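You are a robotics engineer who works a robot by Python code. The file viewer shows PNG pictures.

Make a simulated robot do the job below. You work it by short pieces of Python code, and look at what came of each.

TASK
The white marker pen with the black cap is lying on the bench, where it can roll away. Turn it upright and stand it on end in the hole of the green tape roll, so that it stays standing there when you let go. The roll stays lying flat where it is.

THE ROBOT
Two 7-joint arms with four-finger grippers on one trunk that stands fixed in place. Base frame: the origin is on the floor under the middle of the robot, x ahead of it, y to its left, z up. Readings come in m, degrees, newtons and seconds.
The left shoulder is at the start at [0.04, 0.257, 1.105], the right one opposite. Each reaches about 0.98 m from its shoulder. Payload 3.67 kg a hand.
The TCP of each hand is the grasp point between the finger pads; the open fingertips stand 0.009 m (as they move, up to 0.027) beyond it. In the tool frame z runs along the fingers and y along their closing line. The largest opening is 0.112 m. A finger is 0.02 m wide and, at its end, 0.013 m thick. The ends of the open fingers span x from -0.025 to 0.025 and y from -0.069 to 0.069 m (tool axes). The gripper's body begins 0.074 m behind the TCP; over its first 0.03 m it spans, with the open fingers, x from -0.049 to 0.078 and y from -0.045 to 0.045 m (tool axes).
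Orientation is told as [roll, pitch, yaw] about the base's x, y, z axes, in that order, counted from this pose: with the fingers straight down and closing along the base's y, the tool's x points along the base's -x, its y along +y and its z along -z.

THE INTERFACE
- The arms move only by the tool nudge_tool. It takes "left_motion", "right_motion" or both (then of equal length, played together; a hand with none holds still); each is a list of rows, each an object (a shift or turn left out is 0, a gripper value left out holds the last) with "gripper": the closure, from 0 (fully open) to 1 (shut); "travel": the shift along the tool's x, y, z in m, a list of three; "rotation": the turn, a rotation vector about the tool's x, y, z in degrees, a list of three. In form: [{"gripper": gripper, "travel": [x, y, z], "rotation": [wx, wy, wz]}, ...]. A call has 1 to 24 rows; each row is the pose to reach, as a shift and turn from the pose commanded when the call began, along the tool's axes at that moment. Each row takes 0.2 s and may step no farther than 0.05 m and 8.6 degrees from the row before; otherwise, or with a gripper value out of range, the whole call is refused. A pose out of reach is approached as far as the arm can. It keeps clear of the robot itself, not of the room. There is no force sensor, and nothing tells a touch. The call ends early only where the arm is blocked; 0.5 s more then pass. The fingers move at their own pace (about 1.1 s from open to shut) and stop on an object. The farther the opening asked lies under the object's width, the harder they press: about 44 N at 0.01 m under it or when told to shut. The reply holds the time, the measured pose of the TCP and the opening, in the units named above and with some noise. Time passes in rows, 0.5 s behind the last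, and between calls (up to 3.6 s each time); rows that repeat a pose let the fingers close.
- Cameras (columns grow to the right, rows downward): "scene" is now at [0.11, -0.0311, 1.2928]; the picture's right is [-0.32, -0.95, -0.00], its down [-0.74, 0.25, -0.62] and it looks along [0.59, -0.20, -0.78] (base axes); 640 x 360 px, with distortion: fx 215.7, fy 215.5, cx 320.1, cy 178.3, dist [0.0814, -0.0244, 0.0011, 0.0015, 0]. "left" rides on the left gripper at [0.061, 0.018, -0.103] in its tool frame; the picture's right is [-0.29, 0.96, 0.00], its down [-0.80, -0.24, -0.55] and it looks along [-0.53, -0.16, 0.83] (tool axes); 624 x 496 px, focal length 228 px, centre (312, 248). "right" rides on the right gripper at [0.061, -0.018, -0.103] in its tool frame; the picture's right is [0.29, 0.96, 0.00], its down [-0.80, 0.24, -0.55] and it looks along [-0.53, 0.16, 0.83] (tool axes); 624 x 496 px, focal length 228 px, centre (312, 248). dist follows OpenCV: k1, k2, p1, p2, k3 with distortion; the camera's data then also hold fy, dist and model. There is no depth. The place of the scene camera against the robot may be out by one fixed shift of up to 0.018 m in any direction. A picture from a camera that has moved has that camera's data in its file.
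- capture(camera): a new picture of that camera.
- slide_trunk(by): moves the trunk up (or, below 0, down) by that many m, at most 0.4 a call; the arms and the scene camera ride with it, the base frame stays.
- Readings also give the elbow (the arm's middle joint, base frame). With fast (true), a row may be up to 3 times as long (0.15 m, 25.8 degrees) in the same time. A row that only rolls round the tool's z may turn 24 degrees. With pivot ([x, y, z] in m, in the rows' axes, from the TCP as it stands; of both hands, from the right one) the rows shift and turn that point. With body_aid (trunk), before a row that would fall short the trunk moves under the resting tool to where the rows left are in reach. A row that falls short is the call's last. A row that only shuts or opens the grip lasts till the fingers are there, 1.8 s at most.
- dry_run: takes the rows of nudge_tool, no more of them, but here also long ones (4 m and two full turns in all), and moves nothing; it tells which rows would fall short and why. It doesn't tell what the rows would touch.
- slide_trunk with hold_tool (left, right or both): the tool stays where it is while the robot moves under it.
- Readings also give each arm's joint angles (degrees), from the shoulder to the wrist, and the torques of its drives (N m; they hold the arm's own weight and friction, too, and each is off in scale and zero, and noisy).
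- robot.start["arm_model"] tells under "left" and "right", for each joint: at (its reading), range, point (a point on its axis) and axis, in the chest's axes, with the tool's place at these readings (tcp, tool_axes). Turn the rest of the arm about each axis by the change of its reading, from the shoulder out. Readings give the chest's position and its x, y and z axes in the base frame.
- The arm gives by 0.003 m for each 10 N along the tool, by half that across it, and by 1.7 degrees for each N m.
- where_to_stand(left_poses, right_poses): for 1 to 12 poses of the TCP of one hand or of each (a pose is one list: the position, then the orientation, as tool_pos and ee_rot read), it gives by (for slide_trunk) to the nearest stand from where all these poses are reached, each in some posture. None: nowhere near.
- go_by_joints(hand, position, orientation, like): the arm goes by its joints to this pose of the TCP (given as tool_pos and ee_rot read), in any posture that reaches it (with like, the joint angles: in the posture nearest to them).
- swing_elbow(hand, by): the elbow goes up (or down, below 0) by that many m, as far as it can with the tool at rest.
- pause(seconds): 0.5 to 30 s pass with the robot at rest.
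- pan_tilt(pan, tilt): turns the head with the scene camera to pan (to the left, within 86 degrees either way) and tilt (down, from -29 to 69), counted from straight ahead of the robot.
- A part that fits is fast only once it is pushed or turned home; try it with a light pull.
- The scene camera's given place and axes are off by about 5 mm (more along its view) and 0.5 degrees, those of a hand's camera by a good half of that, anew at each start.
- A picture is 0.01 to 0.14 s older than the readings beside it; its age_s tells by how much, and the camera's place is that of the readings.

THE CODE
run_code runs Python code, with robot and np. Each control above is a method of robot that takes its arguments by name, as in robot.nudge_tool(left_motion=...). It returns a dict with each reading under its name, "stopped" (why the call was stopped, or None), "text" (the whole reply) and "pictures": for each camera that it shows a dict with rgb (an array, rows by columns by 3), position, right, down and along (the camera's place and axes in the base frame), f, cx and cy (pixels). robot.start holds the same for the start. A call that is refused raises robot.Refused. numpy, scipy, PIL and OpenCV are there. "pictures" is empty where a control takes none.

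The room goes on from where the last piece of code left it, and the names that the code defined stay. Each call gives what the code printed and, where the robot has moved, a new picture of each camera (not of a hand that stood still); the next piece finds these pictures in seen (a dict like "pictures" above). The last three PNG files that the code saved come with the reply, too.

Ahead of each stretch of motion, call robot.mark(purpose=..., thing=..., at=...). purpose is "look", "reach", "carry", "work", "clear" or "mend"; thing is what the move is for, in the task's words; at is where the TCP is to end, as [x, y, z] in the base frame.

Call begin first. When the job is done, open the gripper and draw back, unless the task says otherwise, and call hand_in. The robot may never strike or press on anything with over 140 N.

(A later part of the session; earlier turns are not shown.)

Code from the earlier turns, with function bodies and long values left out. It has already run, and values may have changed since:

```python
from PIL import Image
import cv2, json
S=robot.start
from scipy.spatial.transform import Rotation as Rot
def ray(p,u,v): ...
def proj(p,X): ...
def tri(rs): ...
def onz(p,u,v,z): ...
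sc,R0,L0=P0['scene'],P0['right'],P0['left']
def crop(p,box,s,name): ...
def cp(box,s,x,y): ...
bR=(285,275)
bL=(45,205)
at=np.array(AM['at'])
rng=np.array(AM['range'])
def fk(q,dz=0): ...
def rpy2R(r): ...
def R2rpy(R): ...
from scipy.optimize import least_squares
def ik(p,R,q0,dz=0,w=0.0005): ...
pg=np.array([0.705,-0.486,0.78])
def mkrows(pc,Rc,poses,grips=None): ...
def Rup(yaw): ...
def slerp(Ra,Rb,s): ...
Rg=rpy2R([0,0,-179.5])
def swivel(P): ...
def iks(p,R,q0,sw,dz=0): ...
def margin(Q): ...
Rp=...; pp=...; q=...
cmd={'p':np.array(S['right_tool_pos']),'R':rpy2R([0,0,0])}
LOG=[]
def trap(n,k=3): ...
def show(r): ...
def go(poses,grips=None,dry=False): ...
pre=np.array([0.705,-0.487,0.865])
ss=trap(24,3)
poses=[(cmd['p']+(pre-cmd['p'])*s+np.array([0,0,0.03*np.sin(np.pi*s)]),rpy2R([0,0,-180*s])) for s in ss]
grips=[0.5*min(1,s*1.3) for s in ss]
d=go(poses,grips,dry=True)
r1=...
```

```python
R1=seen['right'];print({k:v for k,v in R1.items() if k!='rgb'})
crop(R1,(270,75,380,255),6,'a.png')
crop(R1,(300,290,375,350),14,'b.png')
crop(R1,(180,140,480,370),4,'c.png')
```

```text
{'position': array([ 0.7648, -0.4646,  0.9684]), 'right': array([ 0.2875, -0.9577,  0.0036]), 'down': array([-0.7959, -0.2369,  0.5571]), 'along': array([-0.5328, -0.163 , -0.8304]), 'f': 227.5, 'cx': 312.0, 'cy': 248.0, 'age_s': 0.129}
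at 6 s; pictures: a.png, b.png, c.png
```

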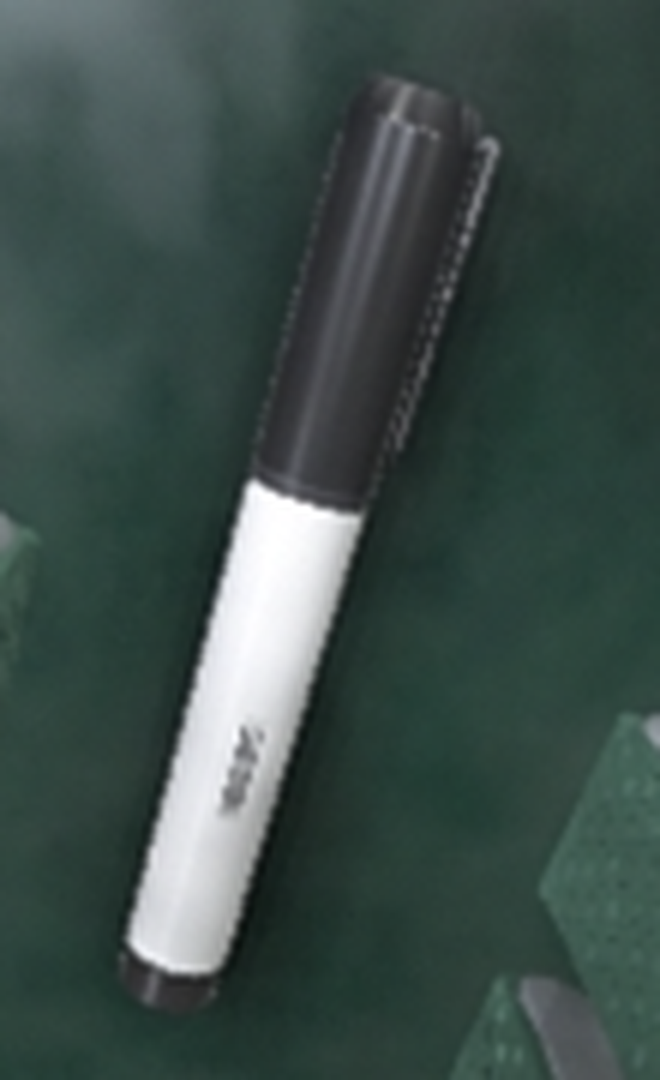

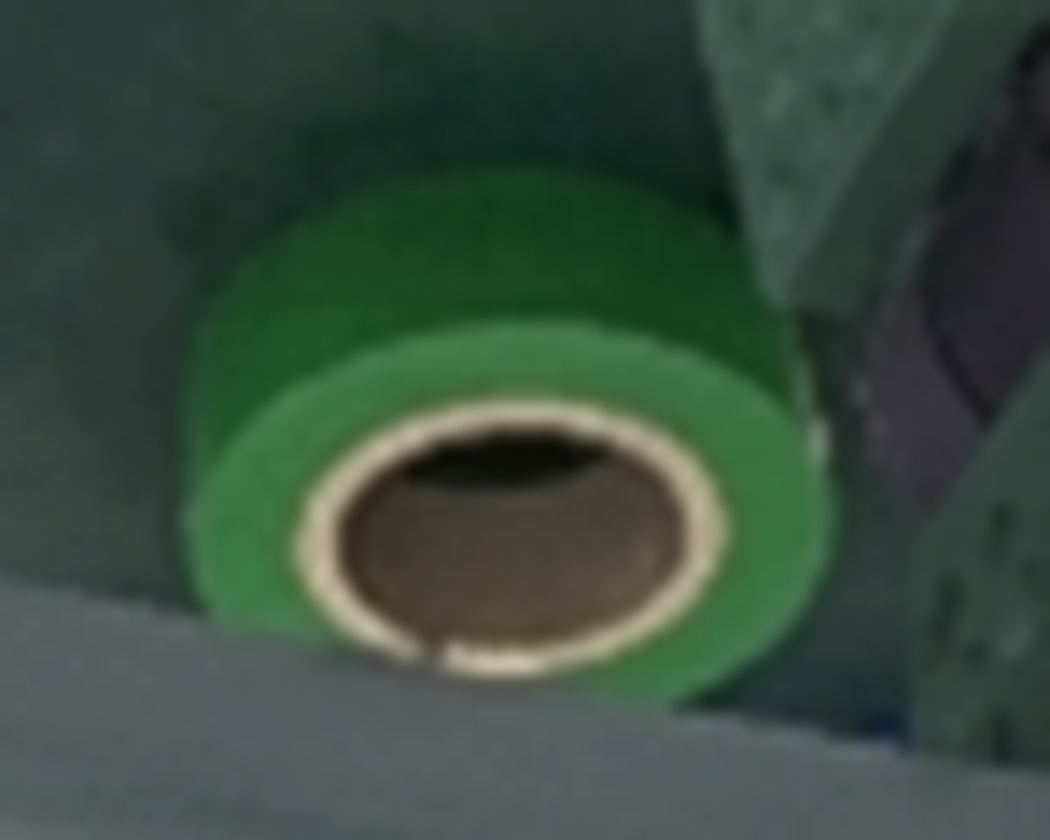

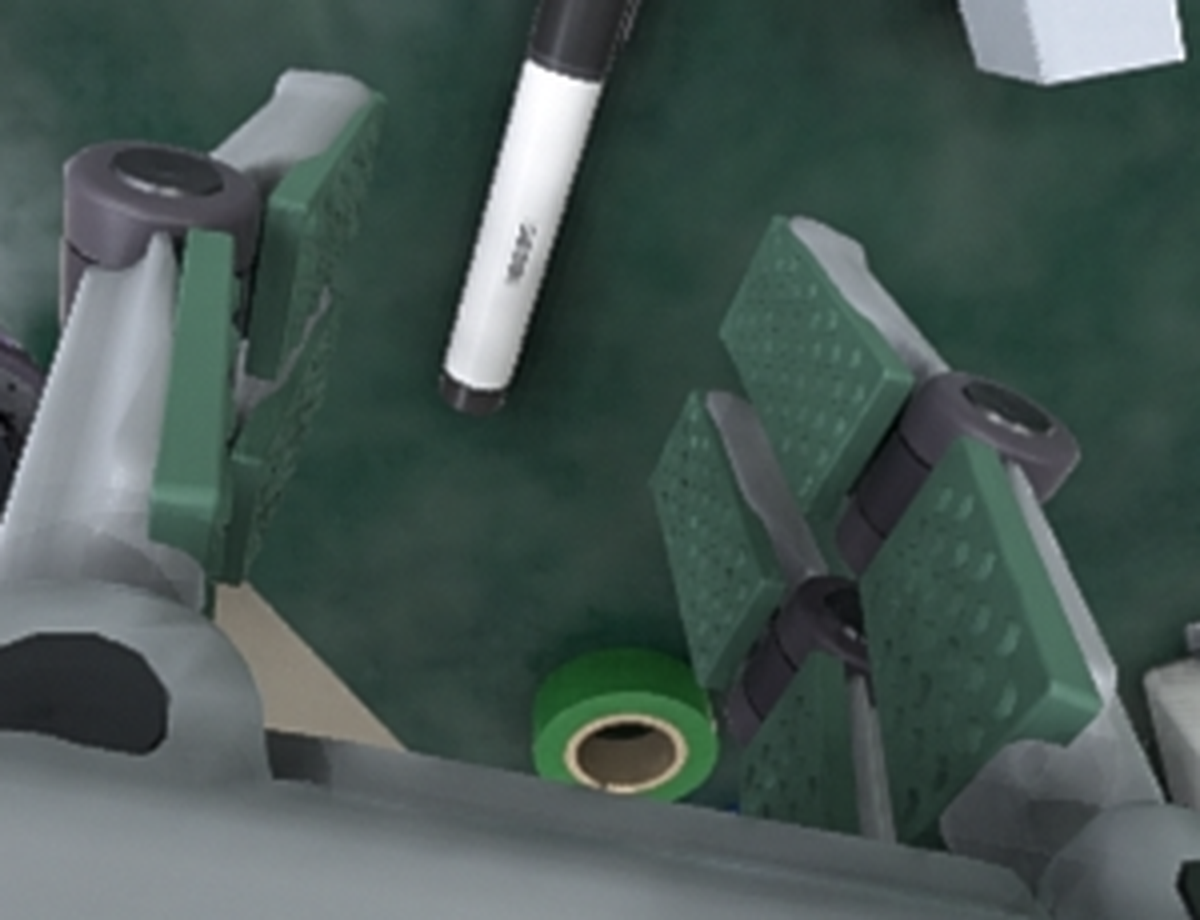

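```python
bA=(270,75);bB=(300,290);bC=(180,140)
rs=[ray(R0,*cp(bR,14,356,337)),ray(L0,*cp(bL,16,450,432)),ray(R1,*cp(bB,14,512,536))]
print('roll',tri(rs),tri([rs[0],rs[2]]),tri(rs[1:]))
C=tri(rs)[0]
for x,y in[(185,520),(838,520),(520,320),(340,545),(685,530),(515,430),(505,645)]:
    X=onz(R1,*cp(bB,14,x,y),C[2]);print((X-C).round(4),np.linalg.norm(X-C).round(4))
for z in (0.745,0.748,0.75,0.752):
    X=onz(R1,*cp(bB,14,520,168),z);X2=onz(R1,*cp(bB,14,500,488),z);print(z,np.linalg.norm((X-C)[:2]),np.linalg.norm((X2-C)[:2]))
print('tail',tri([ray(R0,*cp(bR,14,583,775)),ray(R1,*cp(bA,6,170,975))]))
for z in (0.755,0.759):
    for n,a,b in[('tail',(120,962),(218,988)),('b0',(128,940),(228,965)),('b1',(248,485),(362,517)),('c0',(252,470),(372,500)),('c1',(345,115),(478,145)),('c2',(365,75),(465,100))]:
        A=onz(R1,*cp(bA,6,*a),z);B=onz(R1,*cp(bA,6,*b),z);print(z,n,((A+B)/2).round(4),np.linalg.norm(A-B).round(4))
# finger tip in tool frame
pm=np.array(r1['right_tool_pos']);Rm=rpy2R(r1['right_ee_rot'])
def totool(p,pm,Rm):
    q=dict(p);q['position']=Rm.T@(np.array(p['position'])-pm)
    for k in('right','down','along'):q[k]=Rm.T@np.array(p[k])
    return q
T1=totool(R1,pm,Rm);print(T1['position'])
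for n,(x,y),yy in[('+y tip a',(778,217),0.028),('+y tip b',(720,335),0.028),('+y tip c',(697,392),0.028),('+y tip d',(650,482),0.028),('+y heel',(893,375),0.028),('+y heel d',(700,685),.028)]:
    o,d=ray(T1,*cp(bC,4,x,y));print(n,(o+d*(yy-o[1])/d[1]).round(4))
for n,(x,y) in[('+y tip a',(778,217)),('-y tip',(385,98)),('-y heel',(303,212))]:
    o,d=ray(T1,*cp(bC,4,x,y));print(n,(o+d*(0.025-o[0])/d[0]).round(4))
```

```text
roll (array([ 0.52160638, -0.57317861,  0.77041009]), [0.0009, 0.0007, 0.0005]) (array([ 0.52170312, -0.57335112,  0.77085865]), [0.0006, 0.0006]) (array([ 0.52128018, -0.57270761,  0.77032537]), [0.0003, 0.0003])
[-0.0073  0.0316  0.    ] 0.0325
[ 0.0107 -0.0295  0.    ] 0.0314
[0.0292 0.0103 0.    ] 0.031
[-0.0067  0.0159  0.    ] 0.0173
[ 0.005  -0.0157  0.    ] 0.0165
[0.0144 0.0054 0.    ] 0.0154
[-0.0171 -0.0051  0.    ] 0.0179
0.745 0.02369808975347392 0.026337231891536042
0.748 0.026903589372531234 0.02241140607432078
0.75 0.0290478551925868 0.01979507788732663
0.752 0.03119653598127635 0.01717984002919012
tail (array([ 0.64077359, -0.48846842,  0.7598124 ]), [0.0016, 0.0016])
0.755 tail [ 0.6373 -0.4874  0.755 ] 0.0185
0.755 b0 [ 0.6423 -0.4877  0.755 ] 0.0186
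0.755 b1 [ 0.7227 -0.4859  0.755 ] 0.0177
0.755 c0 [ 0.7251 -0.4862  0.755 ] 0.0183
0.755 c1 [ 0.7704 -0.485   0.755 ] 0.0178
0.755 c2 [ 0.7748 -0.4838  0.755 ] 0.0133
0.759 tail [ 0.6397 -0.4869  0.759 ] 0.0182
0.759 b0 [ 0.6446 -0.4873  0.759 ] 0.0183
0.759 b1 [ 0.7235 -0.4855  0.759 ] 0.0173
0.759 c0 [ 0.7259 -0.4857  0.759 ] 0.018
0.759 c1 [ 0.7703 -0.4846  0.759 ] 0.0175
0.759 c2 [ 0.7746 -0.4835  0.759 ] 0.013
[ 0.06093324 -0.01862949 -0.10436566]
+y tip a [0.0269 0.028  0.0192]
+y tip b [0.0068 0.028  0.0203]
+y tip c [-0.0029  0.028   0.0189]
+y tip d [-0.0231  0.028   0.021 ]
+y heel [ 0.0284  0.028  -0.0275]
+y heel d [-0.0198  0.028  -0.0261]
+y tip a [0.025  0.0306 0.0261]
-y tip [ 0.025  -0.0289  0.0265]
-y heel [ 0.025  -0.0307 -0.0197]
at 6 s; pictures: none, as the robot has not moved
```

```python
def avg(cam='right',n=6):
    rs=[robot.capture(camera=cam) for i in range(n)]
    p=dict(rs[0]['pictures'][cam])
    for k in('position','right','down','along'): p[k]=np.mean([r['pictures'][cam][k] for r in rs],0)
    p['rgb']=np.mean([r['pictures'][cam]['rgb'] for r in rs],0).round().astype(np.uint8)
    print('cam pos sd',np.std([r['pictures'][cam]['position'] for r in rs],0).round(4))
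    if 'right_tool_pos' in rs[0]:
        pm=np.mean([r['right_tool_pos'] for r in rs],0);Rm=Rot.from_matrix([rpy2R(r['right_ee_rot']) for r in rs]).mean().as_matrix()
        print('tcp',pm.round(4),np.std([r['right_tool_pos'] for r in rs],0).round(4),R2rpy(Rm).round(2),'clock',rs[-1].get('clock'))
        return p,pm,Rm
    print(rs[0].keys(),rs[-1]['text'])
    return p,None,None
R1a,pm1,Rm1=avg()
print(R1a['position'],R1['position'])
```

```text
cam pos sd [0. 0. 0.]
dict_keys(['stopped', 'text', 'taken', 'pictures']) taken
[ 0.7648 -0.4646  0.9684] [ 0.7648 -0.4646  0.9684]
at 6 s; pictures: none, as the robot has not moved
```

```python
crop(R0,(40,130,240,350),5,'a.png');crop(R0,(370,200,560,400),5,'b.png')
Tn=dict(position=np.array([0.061,-0.018,-0.103]),f=227.5,cx=312.,cy=248.)
T0=totool(R0,np.array(S['right_tool_pos']),rpy2R(S['right_ee_rot']))
for k in('right','down','along'):
    print(k,T0[k].round(4),T1[k].round(4));Tn[k]=(T0[k]+T1[k])/2
def onx(p,u,v,x):
    o,d=ray(p,u,v);return o+d*(x-o[0])/d[0]
for x in(0.025,0.027):
  print(x)
  for n,uv in dict(baseL=(193,313),baseR=(497,367),knL=cp(bC,4,168,172),knR=cp(bC,4,1008,408),knL0=(92,175),knR0=(526,287),tipL=cp(bC,4,385,98),tipR=cp(bC,4,778,217),tipL0=(211,153),tipR0=(429,219)).items():
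    print(' ',n,onx(Tn,*uv,x).round(4))
```

```text
right [ 0.2887  0.9574 -0.0019] [ 2.858e-01  9.582e-01 -3.000e-04]
down [-0.7974  0.2394 -0.5541] [-0.7963  0.2375 -0.5563]
along [-0.53    0.1615  0.8326] [-0.5331  0.1592  0.831 ]
0.025
  baseL [ 0.025  -0.0288 -0.0763]
  baseR [ 0.025   0.0356 -0.0758]
  knL [ 0.025  -0.043  -0.0172]
  knR [ 0.025   0.0481 -0.0178]
  knL0 [ 0.025  -0.0728 -0.0373]
  knR0 [ 0.025   0.0817 -0.0364]
  tipL [ 0.025  -0.0282  0.0289]
  tipR [0.025  0.0319 0.0288]
  tipL0 [ 0.025  -0.0582  0.0144]
  tipR0 [0.025  0.0614 0.0121]
0.027
  baseL [ 0.027  -0.0282 -0.0778]
  baseR [ 0.027   0.0326 -0.0773]
  knL [ 0.027  -0.0416 -0.022 ]
  knR [ 0.027   0.0444 -0.0225]
  knL0 [ 0.027  -0.0697 -0.0409]
  knR0 [ 0.027   0.0762 -0.0401]
  tipL [ 0.027  -0.0276  0.0216]
  tipR [0.027  0.0291 0.0215]
  tipL0 [ 0.027  -0.056   0.0079]
  tipR0 [0.027  0.057  0.0057]
at 6 s; pictures: a.png, b.png
```

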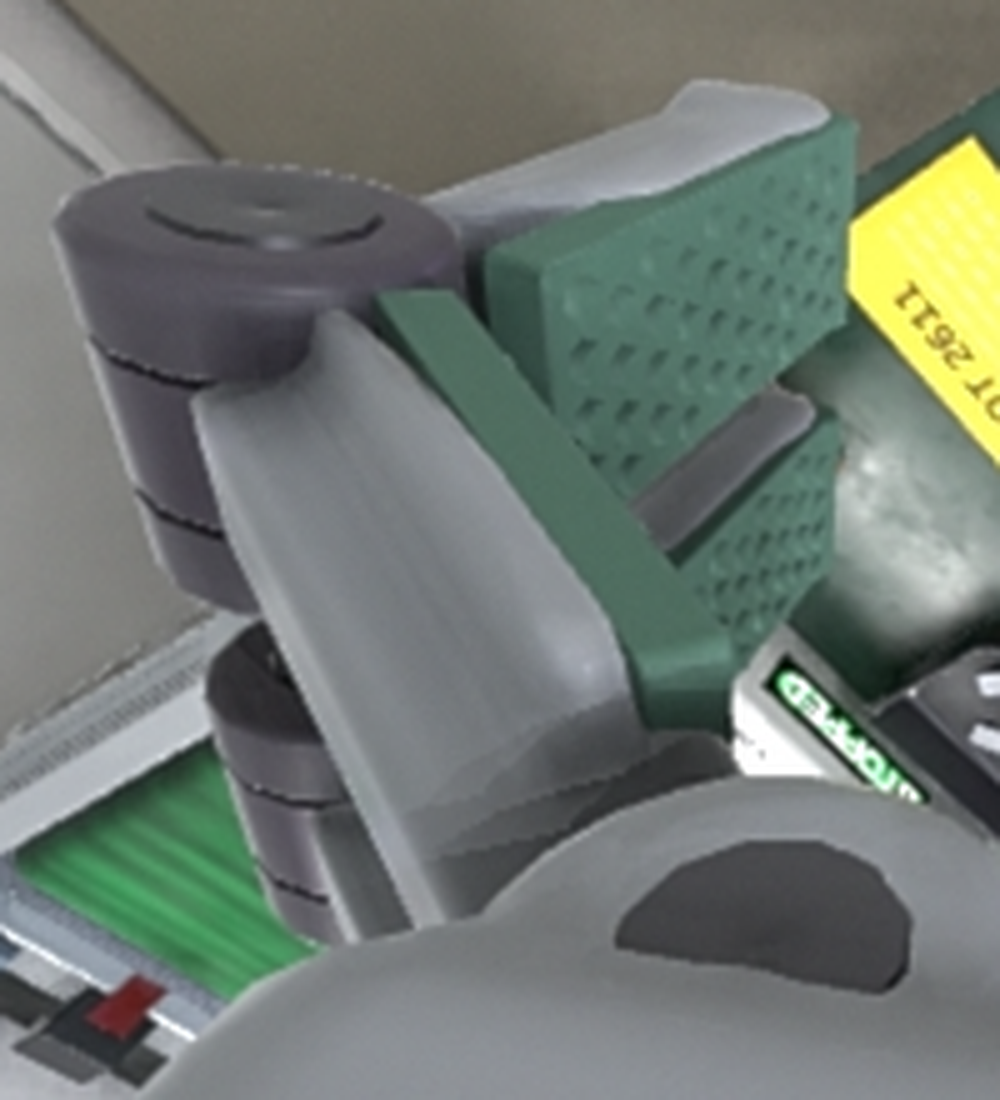

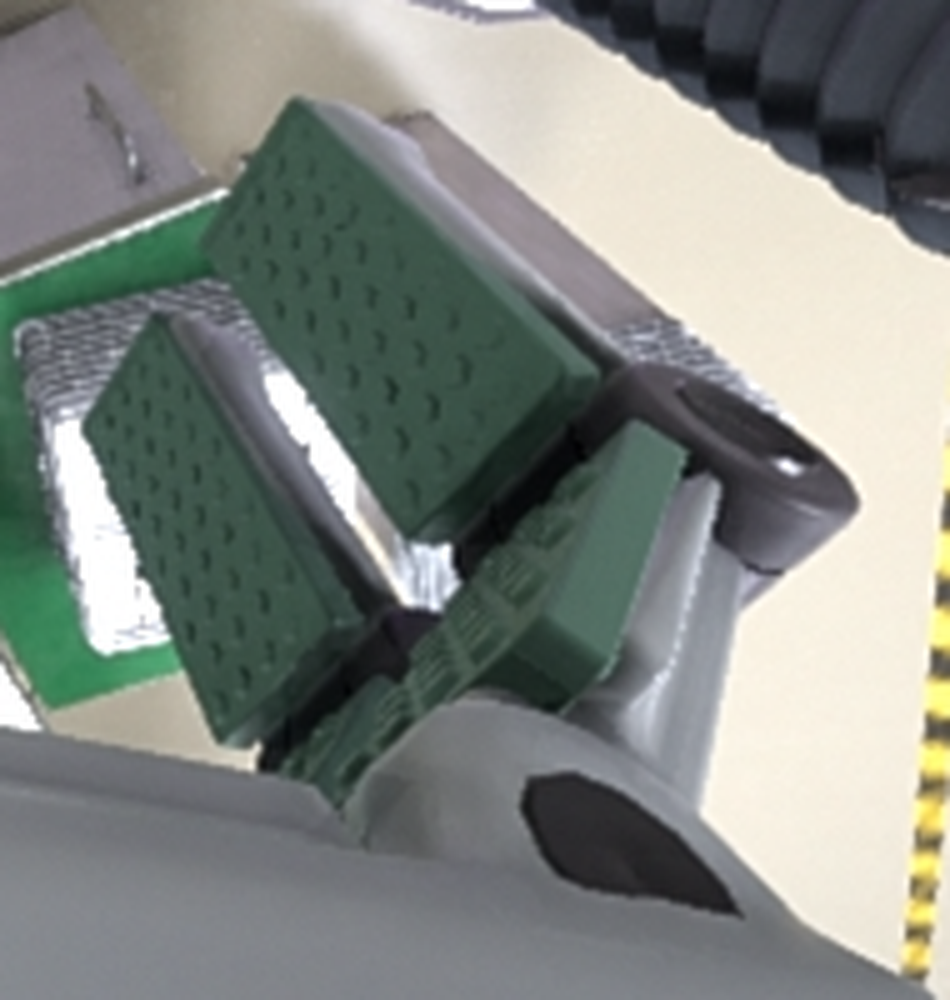

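```python
pg=np.array([0.6995,-0.4897,0.7805]);Rg=rpy2R([0,0,-178.8])
a=cmd['p'].copy();Ra=cmd['R'].copy()
ss=trap(7,3)
poses=[];grips=[]
for s in ss:
    t=min(1,s*1.6)
    p=a+(pg-a)*np.array([t,t,s]);poses.append((p,slerp(Ra,Rg,t)));grips.append(0.5+0.18*s)
poses+=[(pg,Rg),(pg,Rg)];grips+=[0.68,0.9]
robot.mark(purpose='reach',thing='white marker pen',at=[0.698,-0.486,0.7805])
r2=go(poses,grips)
```

```text
stopped None
clock 8.3
right_tool_pos [0.6983, -0.4872, 0.7828]
right_ee_rot [-0.2, 0.0, -178.9]
right_grip_width 0.0114
right_joint angles [82.8, -9.7, 91.9, 54.3, -85.7, -83.2, 134.0]
right_joint torques [29.67, -1.22, -9.88, 0.08, 0.05, -0.04, -0.16]
right_elbow [0.3907, -0.2267, 1.0613]
chest position [0.0063, -0.0011, 1.1018]
err mm [-1.2  2.5  2.3] deg [ 0.2  0.  -0.1]
at 8 s; pictures: scene, right
```

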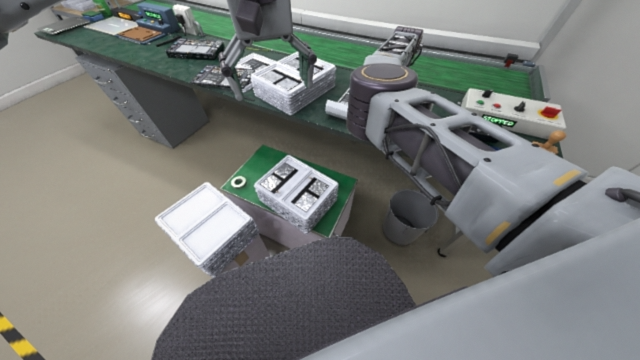

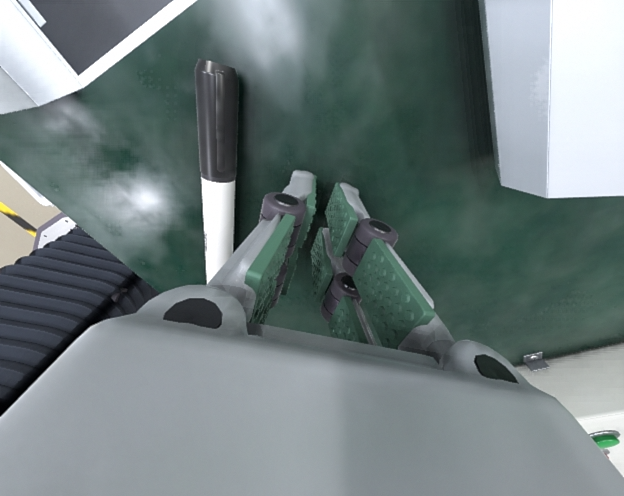

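```python
R2=seen['right'];print({k:v for k,v in R2.items() if k!='rgb'})
c=robot.capture(camera='right')['pictures']['right'];R2b=c
print(np.abs(c['rgb'].astype(int)-R2['rgb']).mean())
crop(R2b,(160,40,400,320),4,'a.png')
Image.fromarray(R2b['rgb']).resize((1248,992),Image.LANCZOS).save('b.png')
Image.fromarray(R1['rgb']).resize((1248,992),Image.LANCZOS).save('c.png')
```

```text
{'position': array([ 0.7573, -0.4681,  0.8839]), 'right': array([ 0.3072, -0.9516, -0.0036]), 'down': array([-0.7918, -0.2577,  0.5538]), 'along': array([-0.5279, -0.1673, -0.8326]), 'f': 227.5, 'cx': 312.0, 'cy': 248.0, 'age_s': 0.129}
4.5736522522056795
at 8 s; pictures: a.png, b.png, c.png
```

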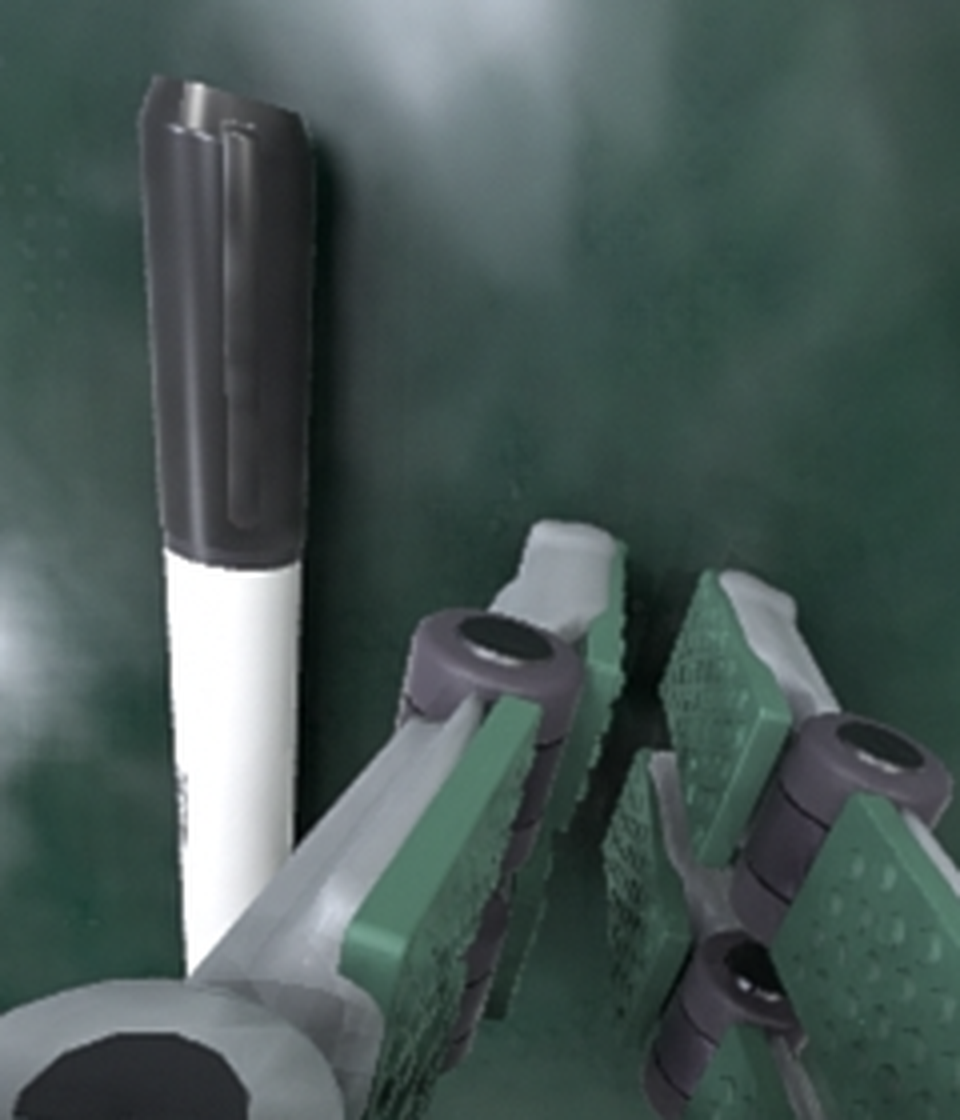

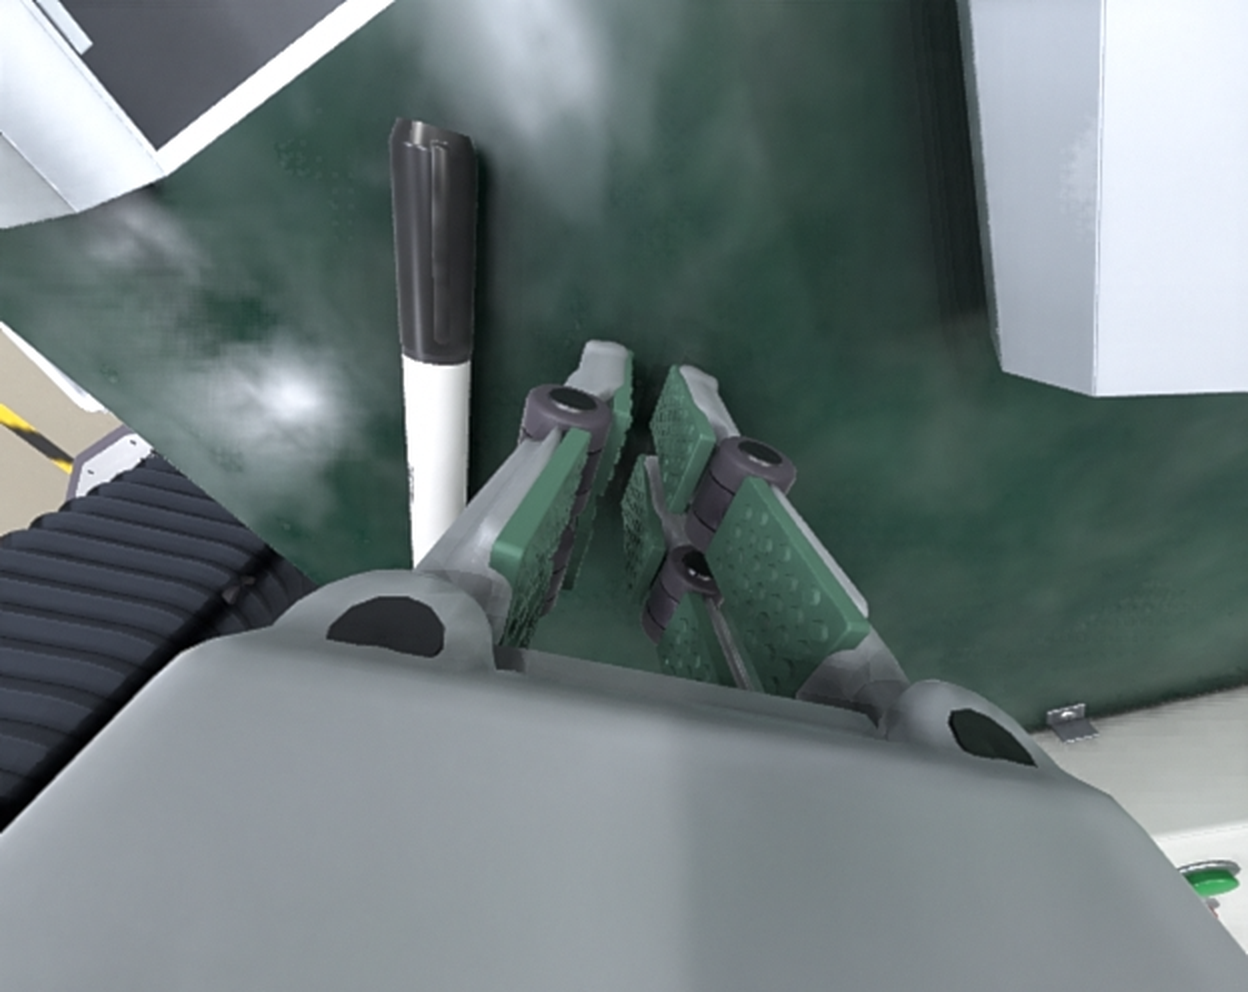

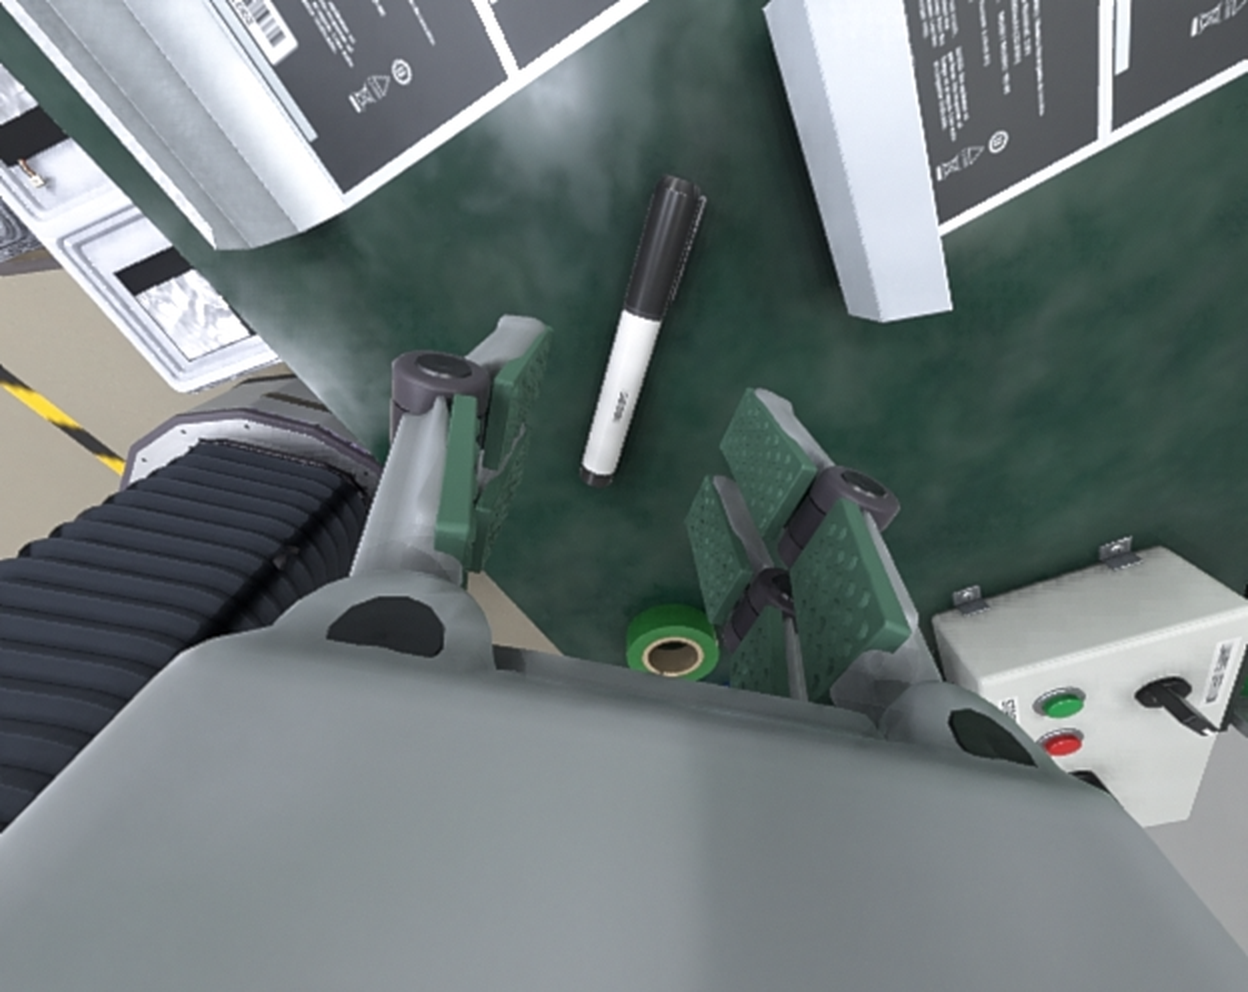

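```python
h=lambda x,y:(x/2-.5,y/2-.5)
for n,a,b in[('label corner',(343,194),(157,151)),('screw',(966,597),(1068,714)),('curl1',(849,312),(1002,370)),('curl2',(879,321),(1095,395)),('curlL',(301,232),(77,211)),('lab',(316,139),(91,45))]:
    print(n,tri([ray(R1,*h(*a)),ray(R2,*h(*b))]))
print('screw w L',tri([ray(R1,*h(966,597)),ray(L0,*cp((0,150),4,222,519))]),tri([ray(R1,*h(1116,548)),ray(L0,*cp((0,150),4,230,606))]))
bD=(160,40)
for z in (0.755,0.76):
    for n,a,b in[('b0',(187,950),(292,850)),('b0b',(180,830),(295,830)),('b1',(164,550),(303,562)),('c1',(140,120),(314,140))]:
        A=onz(R2,*cp(bD,4,*a),z);B=onz(R2,*cp(bD,4,*b),z);print(z,n,((A+B)/2).round(4),np.linalg.norm(A-B).round(4))
for x in(0.025,0.027,0.028):
  print(x)
  for n,uv in dict(knL=cp(bD,4,505,637),knR=cp(bD,4,880,745),tipL=cp(bD,4,626,545),tipR=cp(bD,4,703,573),heelR=cp(bD,4,760,712),heelL=cp(bD,4,618,670)).items():
    print(' ',n,onx(Tn,*uv,x).round(4))
  for n,uv,dx in [('tipRb',cp(bD,4,659,688),.02),('tipRc',cp(bD,4,640,750),.03),('tipRd',cp(bD,4,602,848),.05)]:
    print(' ',n,onx(Tn,*uv,x-dx).round(4))
```

```text
label corner (array([ 0.73045507, -0.35439405,  0.74285202]), [0.0004, 0.0004])
screw (array([ 0.61256607, -0.75572029,  0.74856398]), [0.0012, 0.0012])
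curl1 (array([ 0.75227446, -0.5606227 ,  0.78019626]), [0.0005, 0.0005])
curl2 (array([ 0.75450861, -0.56114388,  0.80209758]), [0.0, 0.0])
curlL (array([ 0.71423274, -0.34426326,  0.75626079]), [0.0004, 0.0004])
lab (array([ 0.74687414, -0.3455235 ,  0.74374067]), [0.0001, 0.0001])
screw w L (array([ 0.61618509, -0.74595446,  0.7541333 ]), [0.0013, 0.0013]) (array([ 0.67669782, -0.81017634,  0.75151036]), [0.0009, 0.0009])
0.755 b0 [ 0.641 -0.435  0.755] 0.033
0.755 b0b [ 0.6568 -0.4336  0.755 ] 0.0196
0.755 b1 [ 0.7041 -0.4288  0.755 ] 0.0194
0.755 c1 [ 0.7527 -0.4239  0.755 ] 0.0193
0.76 b0 [ 0.6455 -0.4362  0.76  ] 0.0317
0.76 b0b [ 0.6607 -0.4349  0.76  ] 0.0188
0.76 b1 [ 0.7061 -0.4303  0.76  ] 0.0186
0.76 c1 [ 0.7529 -0.4256  0.76  ] 0.0185
0.025
  knL [ 0.025  -0.0182 -0.0156]
  knR [ 0.025   0.0232 -0.0164]
  tipL [ 0.025  -0.0046  0.0297]
  tipR [0.025  0.007  0.0274]
  heelR [ 0.025   0.0093 -0.0166]
  heelL [ 0.025  -0.0062 -0.016 ]
  tipRb [0.005  0.0071 0.0298]
  tipRc [-0.005   0.007   0.0269]
  tipRd [-0.025   0.0065  0.0266]
0.027
  knL [ 0.027  -0.0182 -0.0205]
  knR [ 0.027   0.0209 -0.0212]
  tipL [ 0.027  -0.0054  0.0224]
  tipR [0.027  0.0056 0.0201]
  heelR [ 0.027   0.0078 -0.0214]
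  heelL [ 0.027  -0.0069 -0.0208]
  tipRb [0.007  0.0062 0.0251]
  tipRc [-0.003   0.0062  0.023 ]
  tipRd [-0.023   0.0059  0.0236]
0.028
  knL [ 0.028  -0.0182 -0.0229]
  knR [ 0.028   0.0197 -0.0236]
  tipL [ 0.028  -0.0058  0.0187]
  tipR [0.028  0.0049 0.0165]
  heelR [ 0.028   0.007  -0.0238]
  heelL [ 0.028  -0.0072 -0.0232]
  tipRb [0.008  0.0057 0.0227]
  tipRc [-0.002   0.0059  0.021 ]
  tipRd [-0.022   0.0056  0.0221]
at 8 s; pictures: none, as the robot has not moved
```

```python
def ortho(p,z,xr=(0.60,0.84),yr=(-0.66,-0.33),res=0.0004,mask=None):
    xs=np.arange(xr[1],xr[0],-res);ys=np.arange(yr[1],yr[0],-res)
    X,Y=np.meshgrid(xs,ys,indexing='ij')
    uv=proj(p,np.stack([X.ravel(),Y.ravel(),np.full(X.size,z)],1)).reshape(*X.shape,2).astype(np.float32)
    im=cv2.remap(p['rgb'] if mask is None else mask,uv[...,0],uv[...,1],cv2.INTER_CUBIC if mask is None else cv2.INTER_NEAREST)
    return im
R2a,_,_=avg(n=10)
o1=ortho(R1a,0.748);o2=ortho(R2a,0.748)
def enh(o):
    g=np.log(o.astype(np.float32).mean(2)+5);g=cv2.GaussianBlur(g,(0,0),2)-cv2.GaussianBlur(g,(0,0),14)
    return np.clip(128+g*1500,0,255).astype(np.uint8)
Image.fromarray(np.vstack([o1,o2])).save('a.png')
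Image.fromarray(np.vstack([enh(o1),enh(o2)])).save('b.png')
```

```text
cam pos sd [0. 0. 0.]
dict_keys(['stopped', 'text', 'taken', 'pictures']) taken
at 8 s; pictures: a.png, b.png
```

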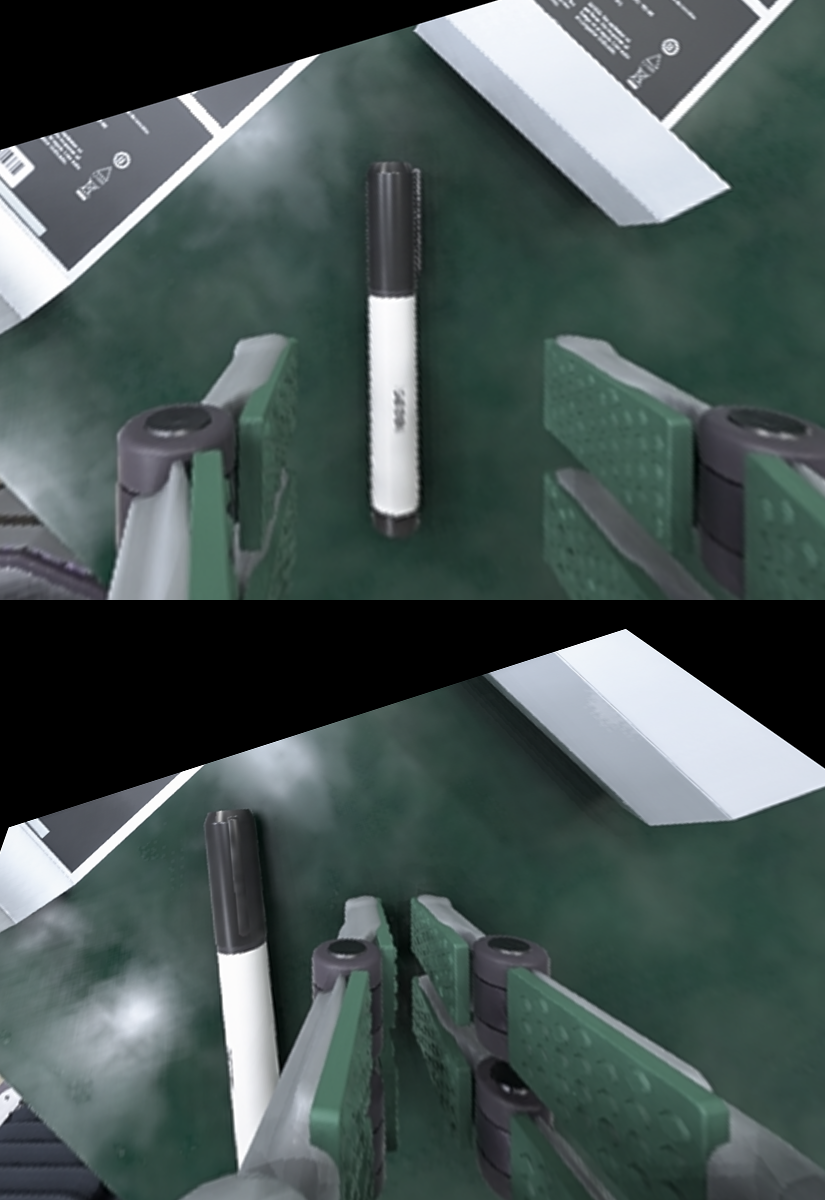

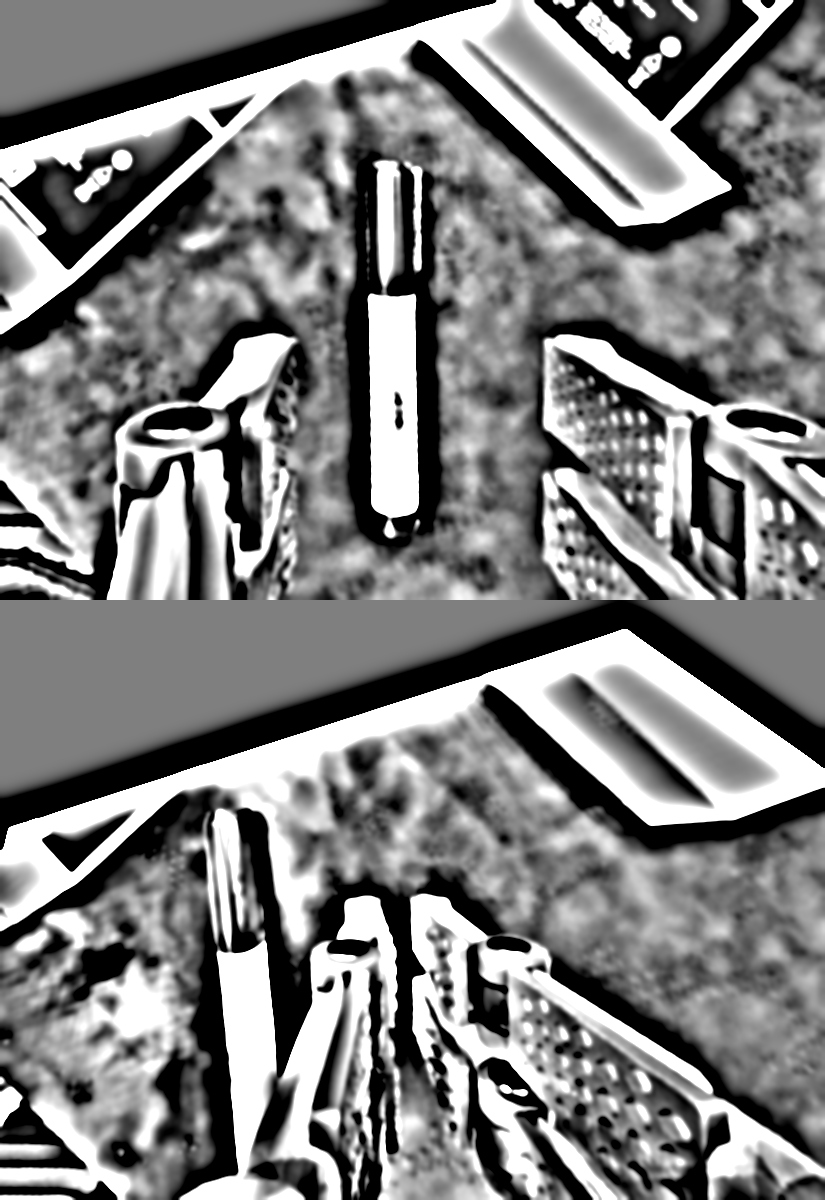

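```python
z0=0.748;res=0.0004;xr=(0.56,0.84);yr=(-0.80,-0.33)
o1=ortho(R1a,z0,xr,yr);o2=ortho(R2a,z0,xr,yr)
def hp(o,s1=2,s2=10):
    g=np.log(o.astype(np.float32).mean(2)+5);return cv2.GaussianBlur(g,(0,0),s1)-cv2.GaussianBlur(g,(0,0),s2)
g1,g2=hp(o1),hp(o2)
M=[]
cs=[(66,262,22),(44,222,14),(120,228,25),(480,250,32),(520,285,30),(640,295,32),(700,320,35),(770,300,40),(850,300,40),(930,300,40),(1000,330,40),(900,370,35),(1000,420,40),(1080,380,40),(1080,470,40)]
for cx,cy,w in cs:
    t=g1[cy-w:cy+w,cx-w:cx+w];m=14
    if cx-w-m<0: continue
    s=g2[cy-w-m:cy+w+m,cx-w-m:cx+w+m]
    r=cv2.matchTemplate(s,t,cv2.TM_CCOEFF_NORMED);iy,ix=np.unravel_index(r.argmax(),r.shape)
    print(cx,cy,ix-m,iy-m,r.max().round(2));M.append((cx,cy,ix-m,iy-m,r.max()))
Image.fromarray(np.vstack([o1,o2])).save('a.png')
```

```text
66 262 3 2 1.0
44 222 3 2 0.54
120 228 -10 14 0.99
480 250 4 0 0.82
520 285 3 2 0.87
640 295 1 0 0.95
700 320 1 0 0.96
770 300 1 0 0.9
850 300 0 0 0.97
930 300 4 -8 0.11
1000 330 0 -9 0.32
900 370 0 -1 0.9
1000 420 -1 -1 0.48
1080 380 -8 10 0.27
1080 470 -2 -4 0.76
at 8 s; pictures: a.png
```

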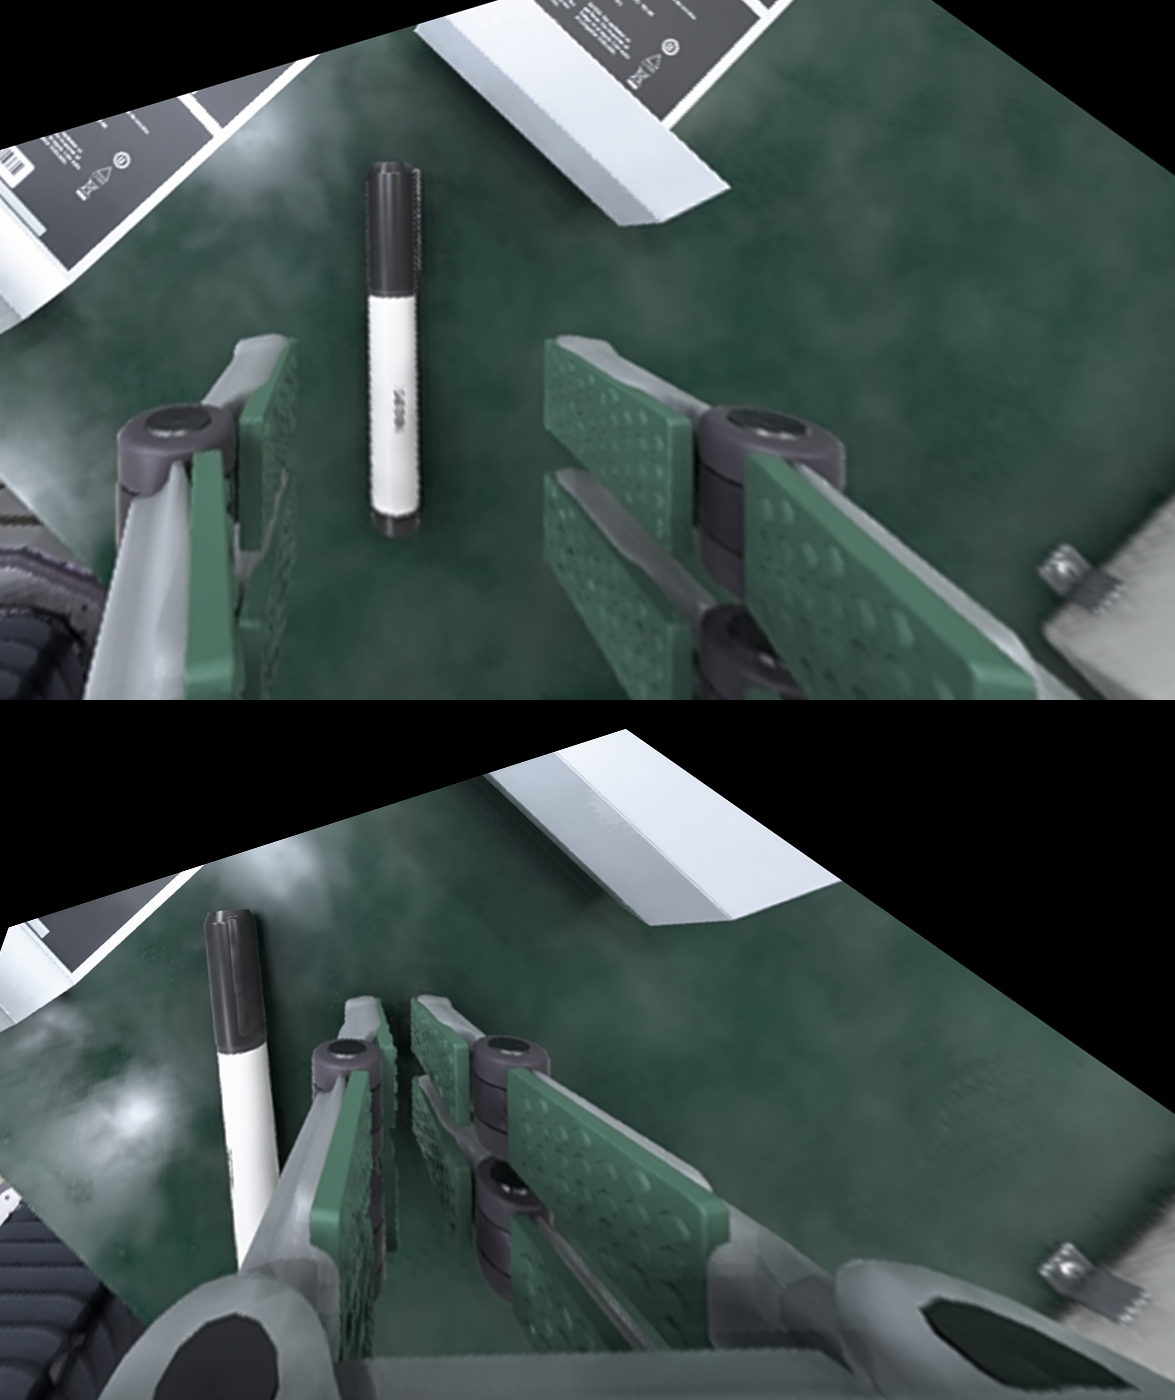

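```python
from scipy.interpolate import CubicSpline
def bez(ctrl,s):
    c=[np.array(v,float) for v in ctrl]
    while len(c)>1: c=[c[i]*(1-s)+c[i+1]*s for i in range(len(c)-1)]
    return c[0]
a=cmd['p'].copy();Ra=cmd['R'].copy()
hov=np.array([0.679,-0.4345,0.812]);Rg=rpy2R([0,0,-180+5.6])
ss=trap(9,3)
poses=[(bez([a,a+[0,0,.05],hov+[0,0,.015],hov],s),slerp(Ra,Rg,s)) for s in ss]
grips=[0.9 if s<0.25 else max(0.55,0.9-(s-0.25)*0.7) for s in ss]
for (p,R),g in zip(poses,grips):print(p.round(3),round(g,2))
robot.mark(purpose='mend',thing='white marker pen',at=[float(v) for v in hov])
r3=go(poses,grips)
```

```text
[ 0.699 -0.489  0.787] 0.9
[ 0.698 -0.487  0.799] 0.9
[ 0.695 -0.479  0.811] 0.88
[ 0.691 -0.468  0.819] 0.78
[ 0.687 -0.456  0.822] 0.67
[ 0.683 -0.445  0.821] 0.57
[ 0.68  -0.438  0.818] 0.55
[ 0.679 -0.435  0.814] 0.55
[ 0.679 -0.434  0.812] 0.55
stopped None
clock 10.4
right_tool_pos [0.6778, -0.4345, 0.8132]
right_ee_rot [-0.1, 0.1, -174.8]
right_grip_width 0.0501
right_joint angles [85.2, -20.8, 91.6, 68.0, -86.8, -85.1, 127.3]
right_joint torques [28.79, -1.19, -11.58, -0.42, 0.09, 0.05, -0.12]
right_elbow [0.3773, -0.1603, 1.0748]
chest position [0.0062, -0.0007, 1.1015]
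err mm [-1.2  0.   1.2] deg [ 0.11 -0.09 -0.4 ]
at 10 s; pictures: scene, right
```

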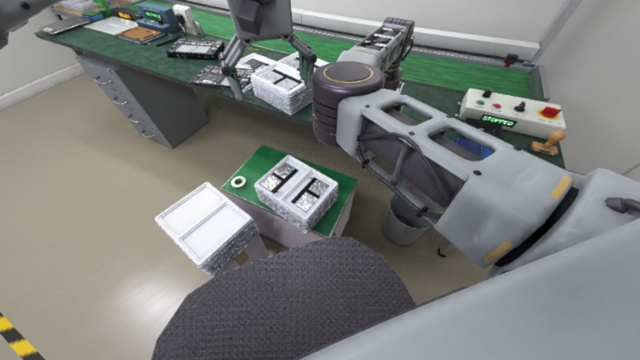

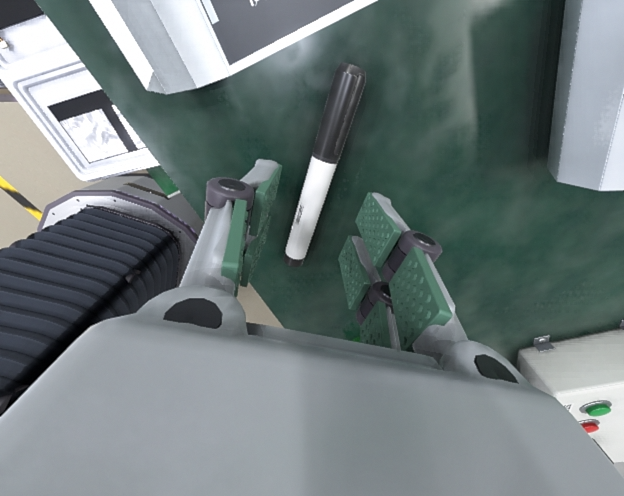

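```python
R3,_,_=avg(n=6);print({k:v for k,v in R3.items() if k!='rgb'})
xr=(0.60,0.78);yr=(-0.52,-0.33)
ims=[ortho(p,0.7555,xr,yr,res=0.0002) for p in (R2a,R3)]
Image.fromarray(np.hstack(ims)).save('a.png')
print('label corner',tri([ray(R1,*h(343,194)),ray(R3,229.5,64.5)]),tri([ray(R2,*h(157,151)),ray(R3,229.5,64.5)]))
xr=(0.56,0.84);yr=(-0.80,-0.33);z0=0.7465
o=[ortho(p,z0,xr,yr) for p in (R1a,R2a,R3)];g=[hp(v) for v in o]
for i,j in((0,2),(1,2),(0,1)):
  out=[]
  for cx,cy,w in [(66,262,22),(480,250,32),(520,285,30),(640,295,32),(700,320,35),(770,300,40),(850,320,35),(900,370,35)]:
    t=g[i][cy-w:cy+w,cx-w:cx+w];m=14
    r=cv2.matchTemplate(g[j][cy-w-m:cy+w+m,cx-w-m:cx+w+m],t,cv2.TM_CCOEFF_NORMED);iy,ix=np.unravel_index(r.argmax(),r.shape)
    out.append((cx,int(ix-m),int(iy-m),round(float(r.max()),2)))
  print(i,j,out)
```

```text
cam pos sd [0. 0. 0.]
dict_keys(['stopped', 'text', 'taken', 'pictures']) taken
{'position': array([ 0.7354, -0.4098,  0.9144]), 'right': array([ 0.3755, -0.9268, -0.0024]), 'down': array([-0.7709, -0.3137,  0.5543]), 'along': array([-0.5144, -0.2063, -0.8323]), 'f': 227.5, 'cx': 312.0, 'cy': 248.0, 'age_s': 0.132}
label corner (array([ 0.73260346, -0.362705  ,  0.75883483]), [0.0009, 0.0009]) (array([ 0.73164683, -0.36086578,  0.75088276]), [0.0001, 0.0001])
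0 2 [(66, 7, 0, 1.0), (480, 4, 0, 0.76), (520, 2, 0, 0.83), (640, 0, -1, 0.95), (700, -1, -1, 0.97), (770, -1, 0, 0.89), (850, -3, -1, 0.97), (900, -3, -1, 0.95)]
1 2 [(66, 5, -2, 1.0), (480, 0, 0, 0.86), (520, -1, -2, 0.78), (640, -3, -1, 0.98), (700, -3, -1, 0.97), (770, -4, -1, 0.93), (850, -5, -1, 0.97), (900, -5, -1, 0.9)]
0 1 [(66, 2, 2, 1.0), (480, 4, 0, 0.82), (520, 3, 2, 0.88), (640, 2, 0, 0.95), (700, 3, 0, 0.96), (770, 3, 0, 0.89), (850, 2, 0, 0.97), (900, 2, -1, 0.89)]
at 10 s; pictures: a.png
```

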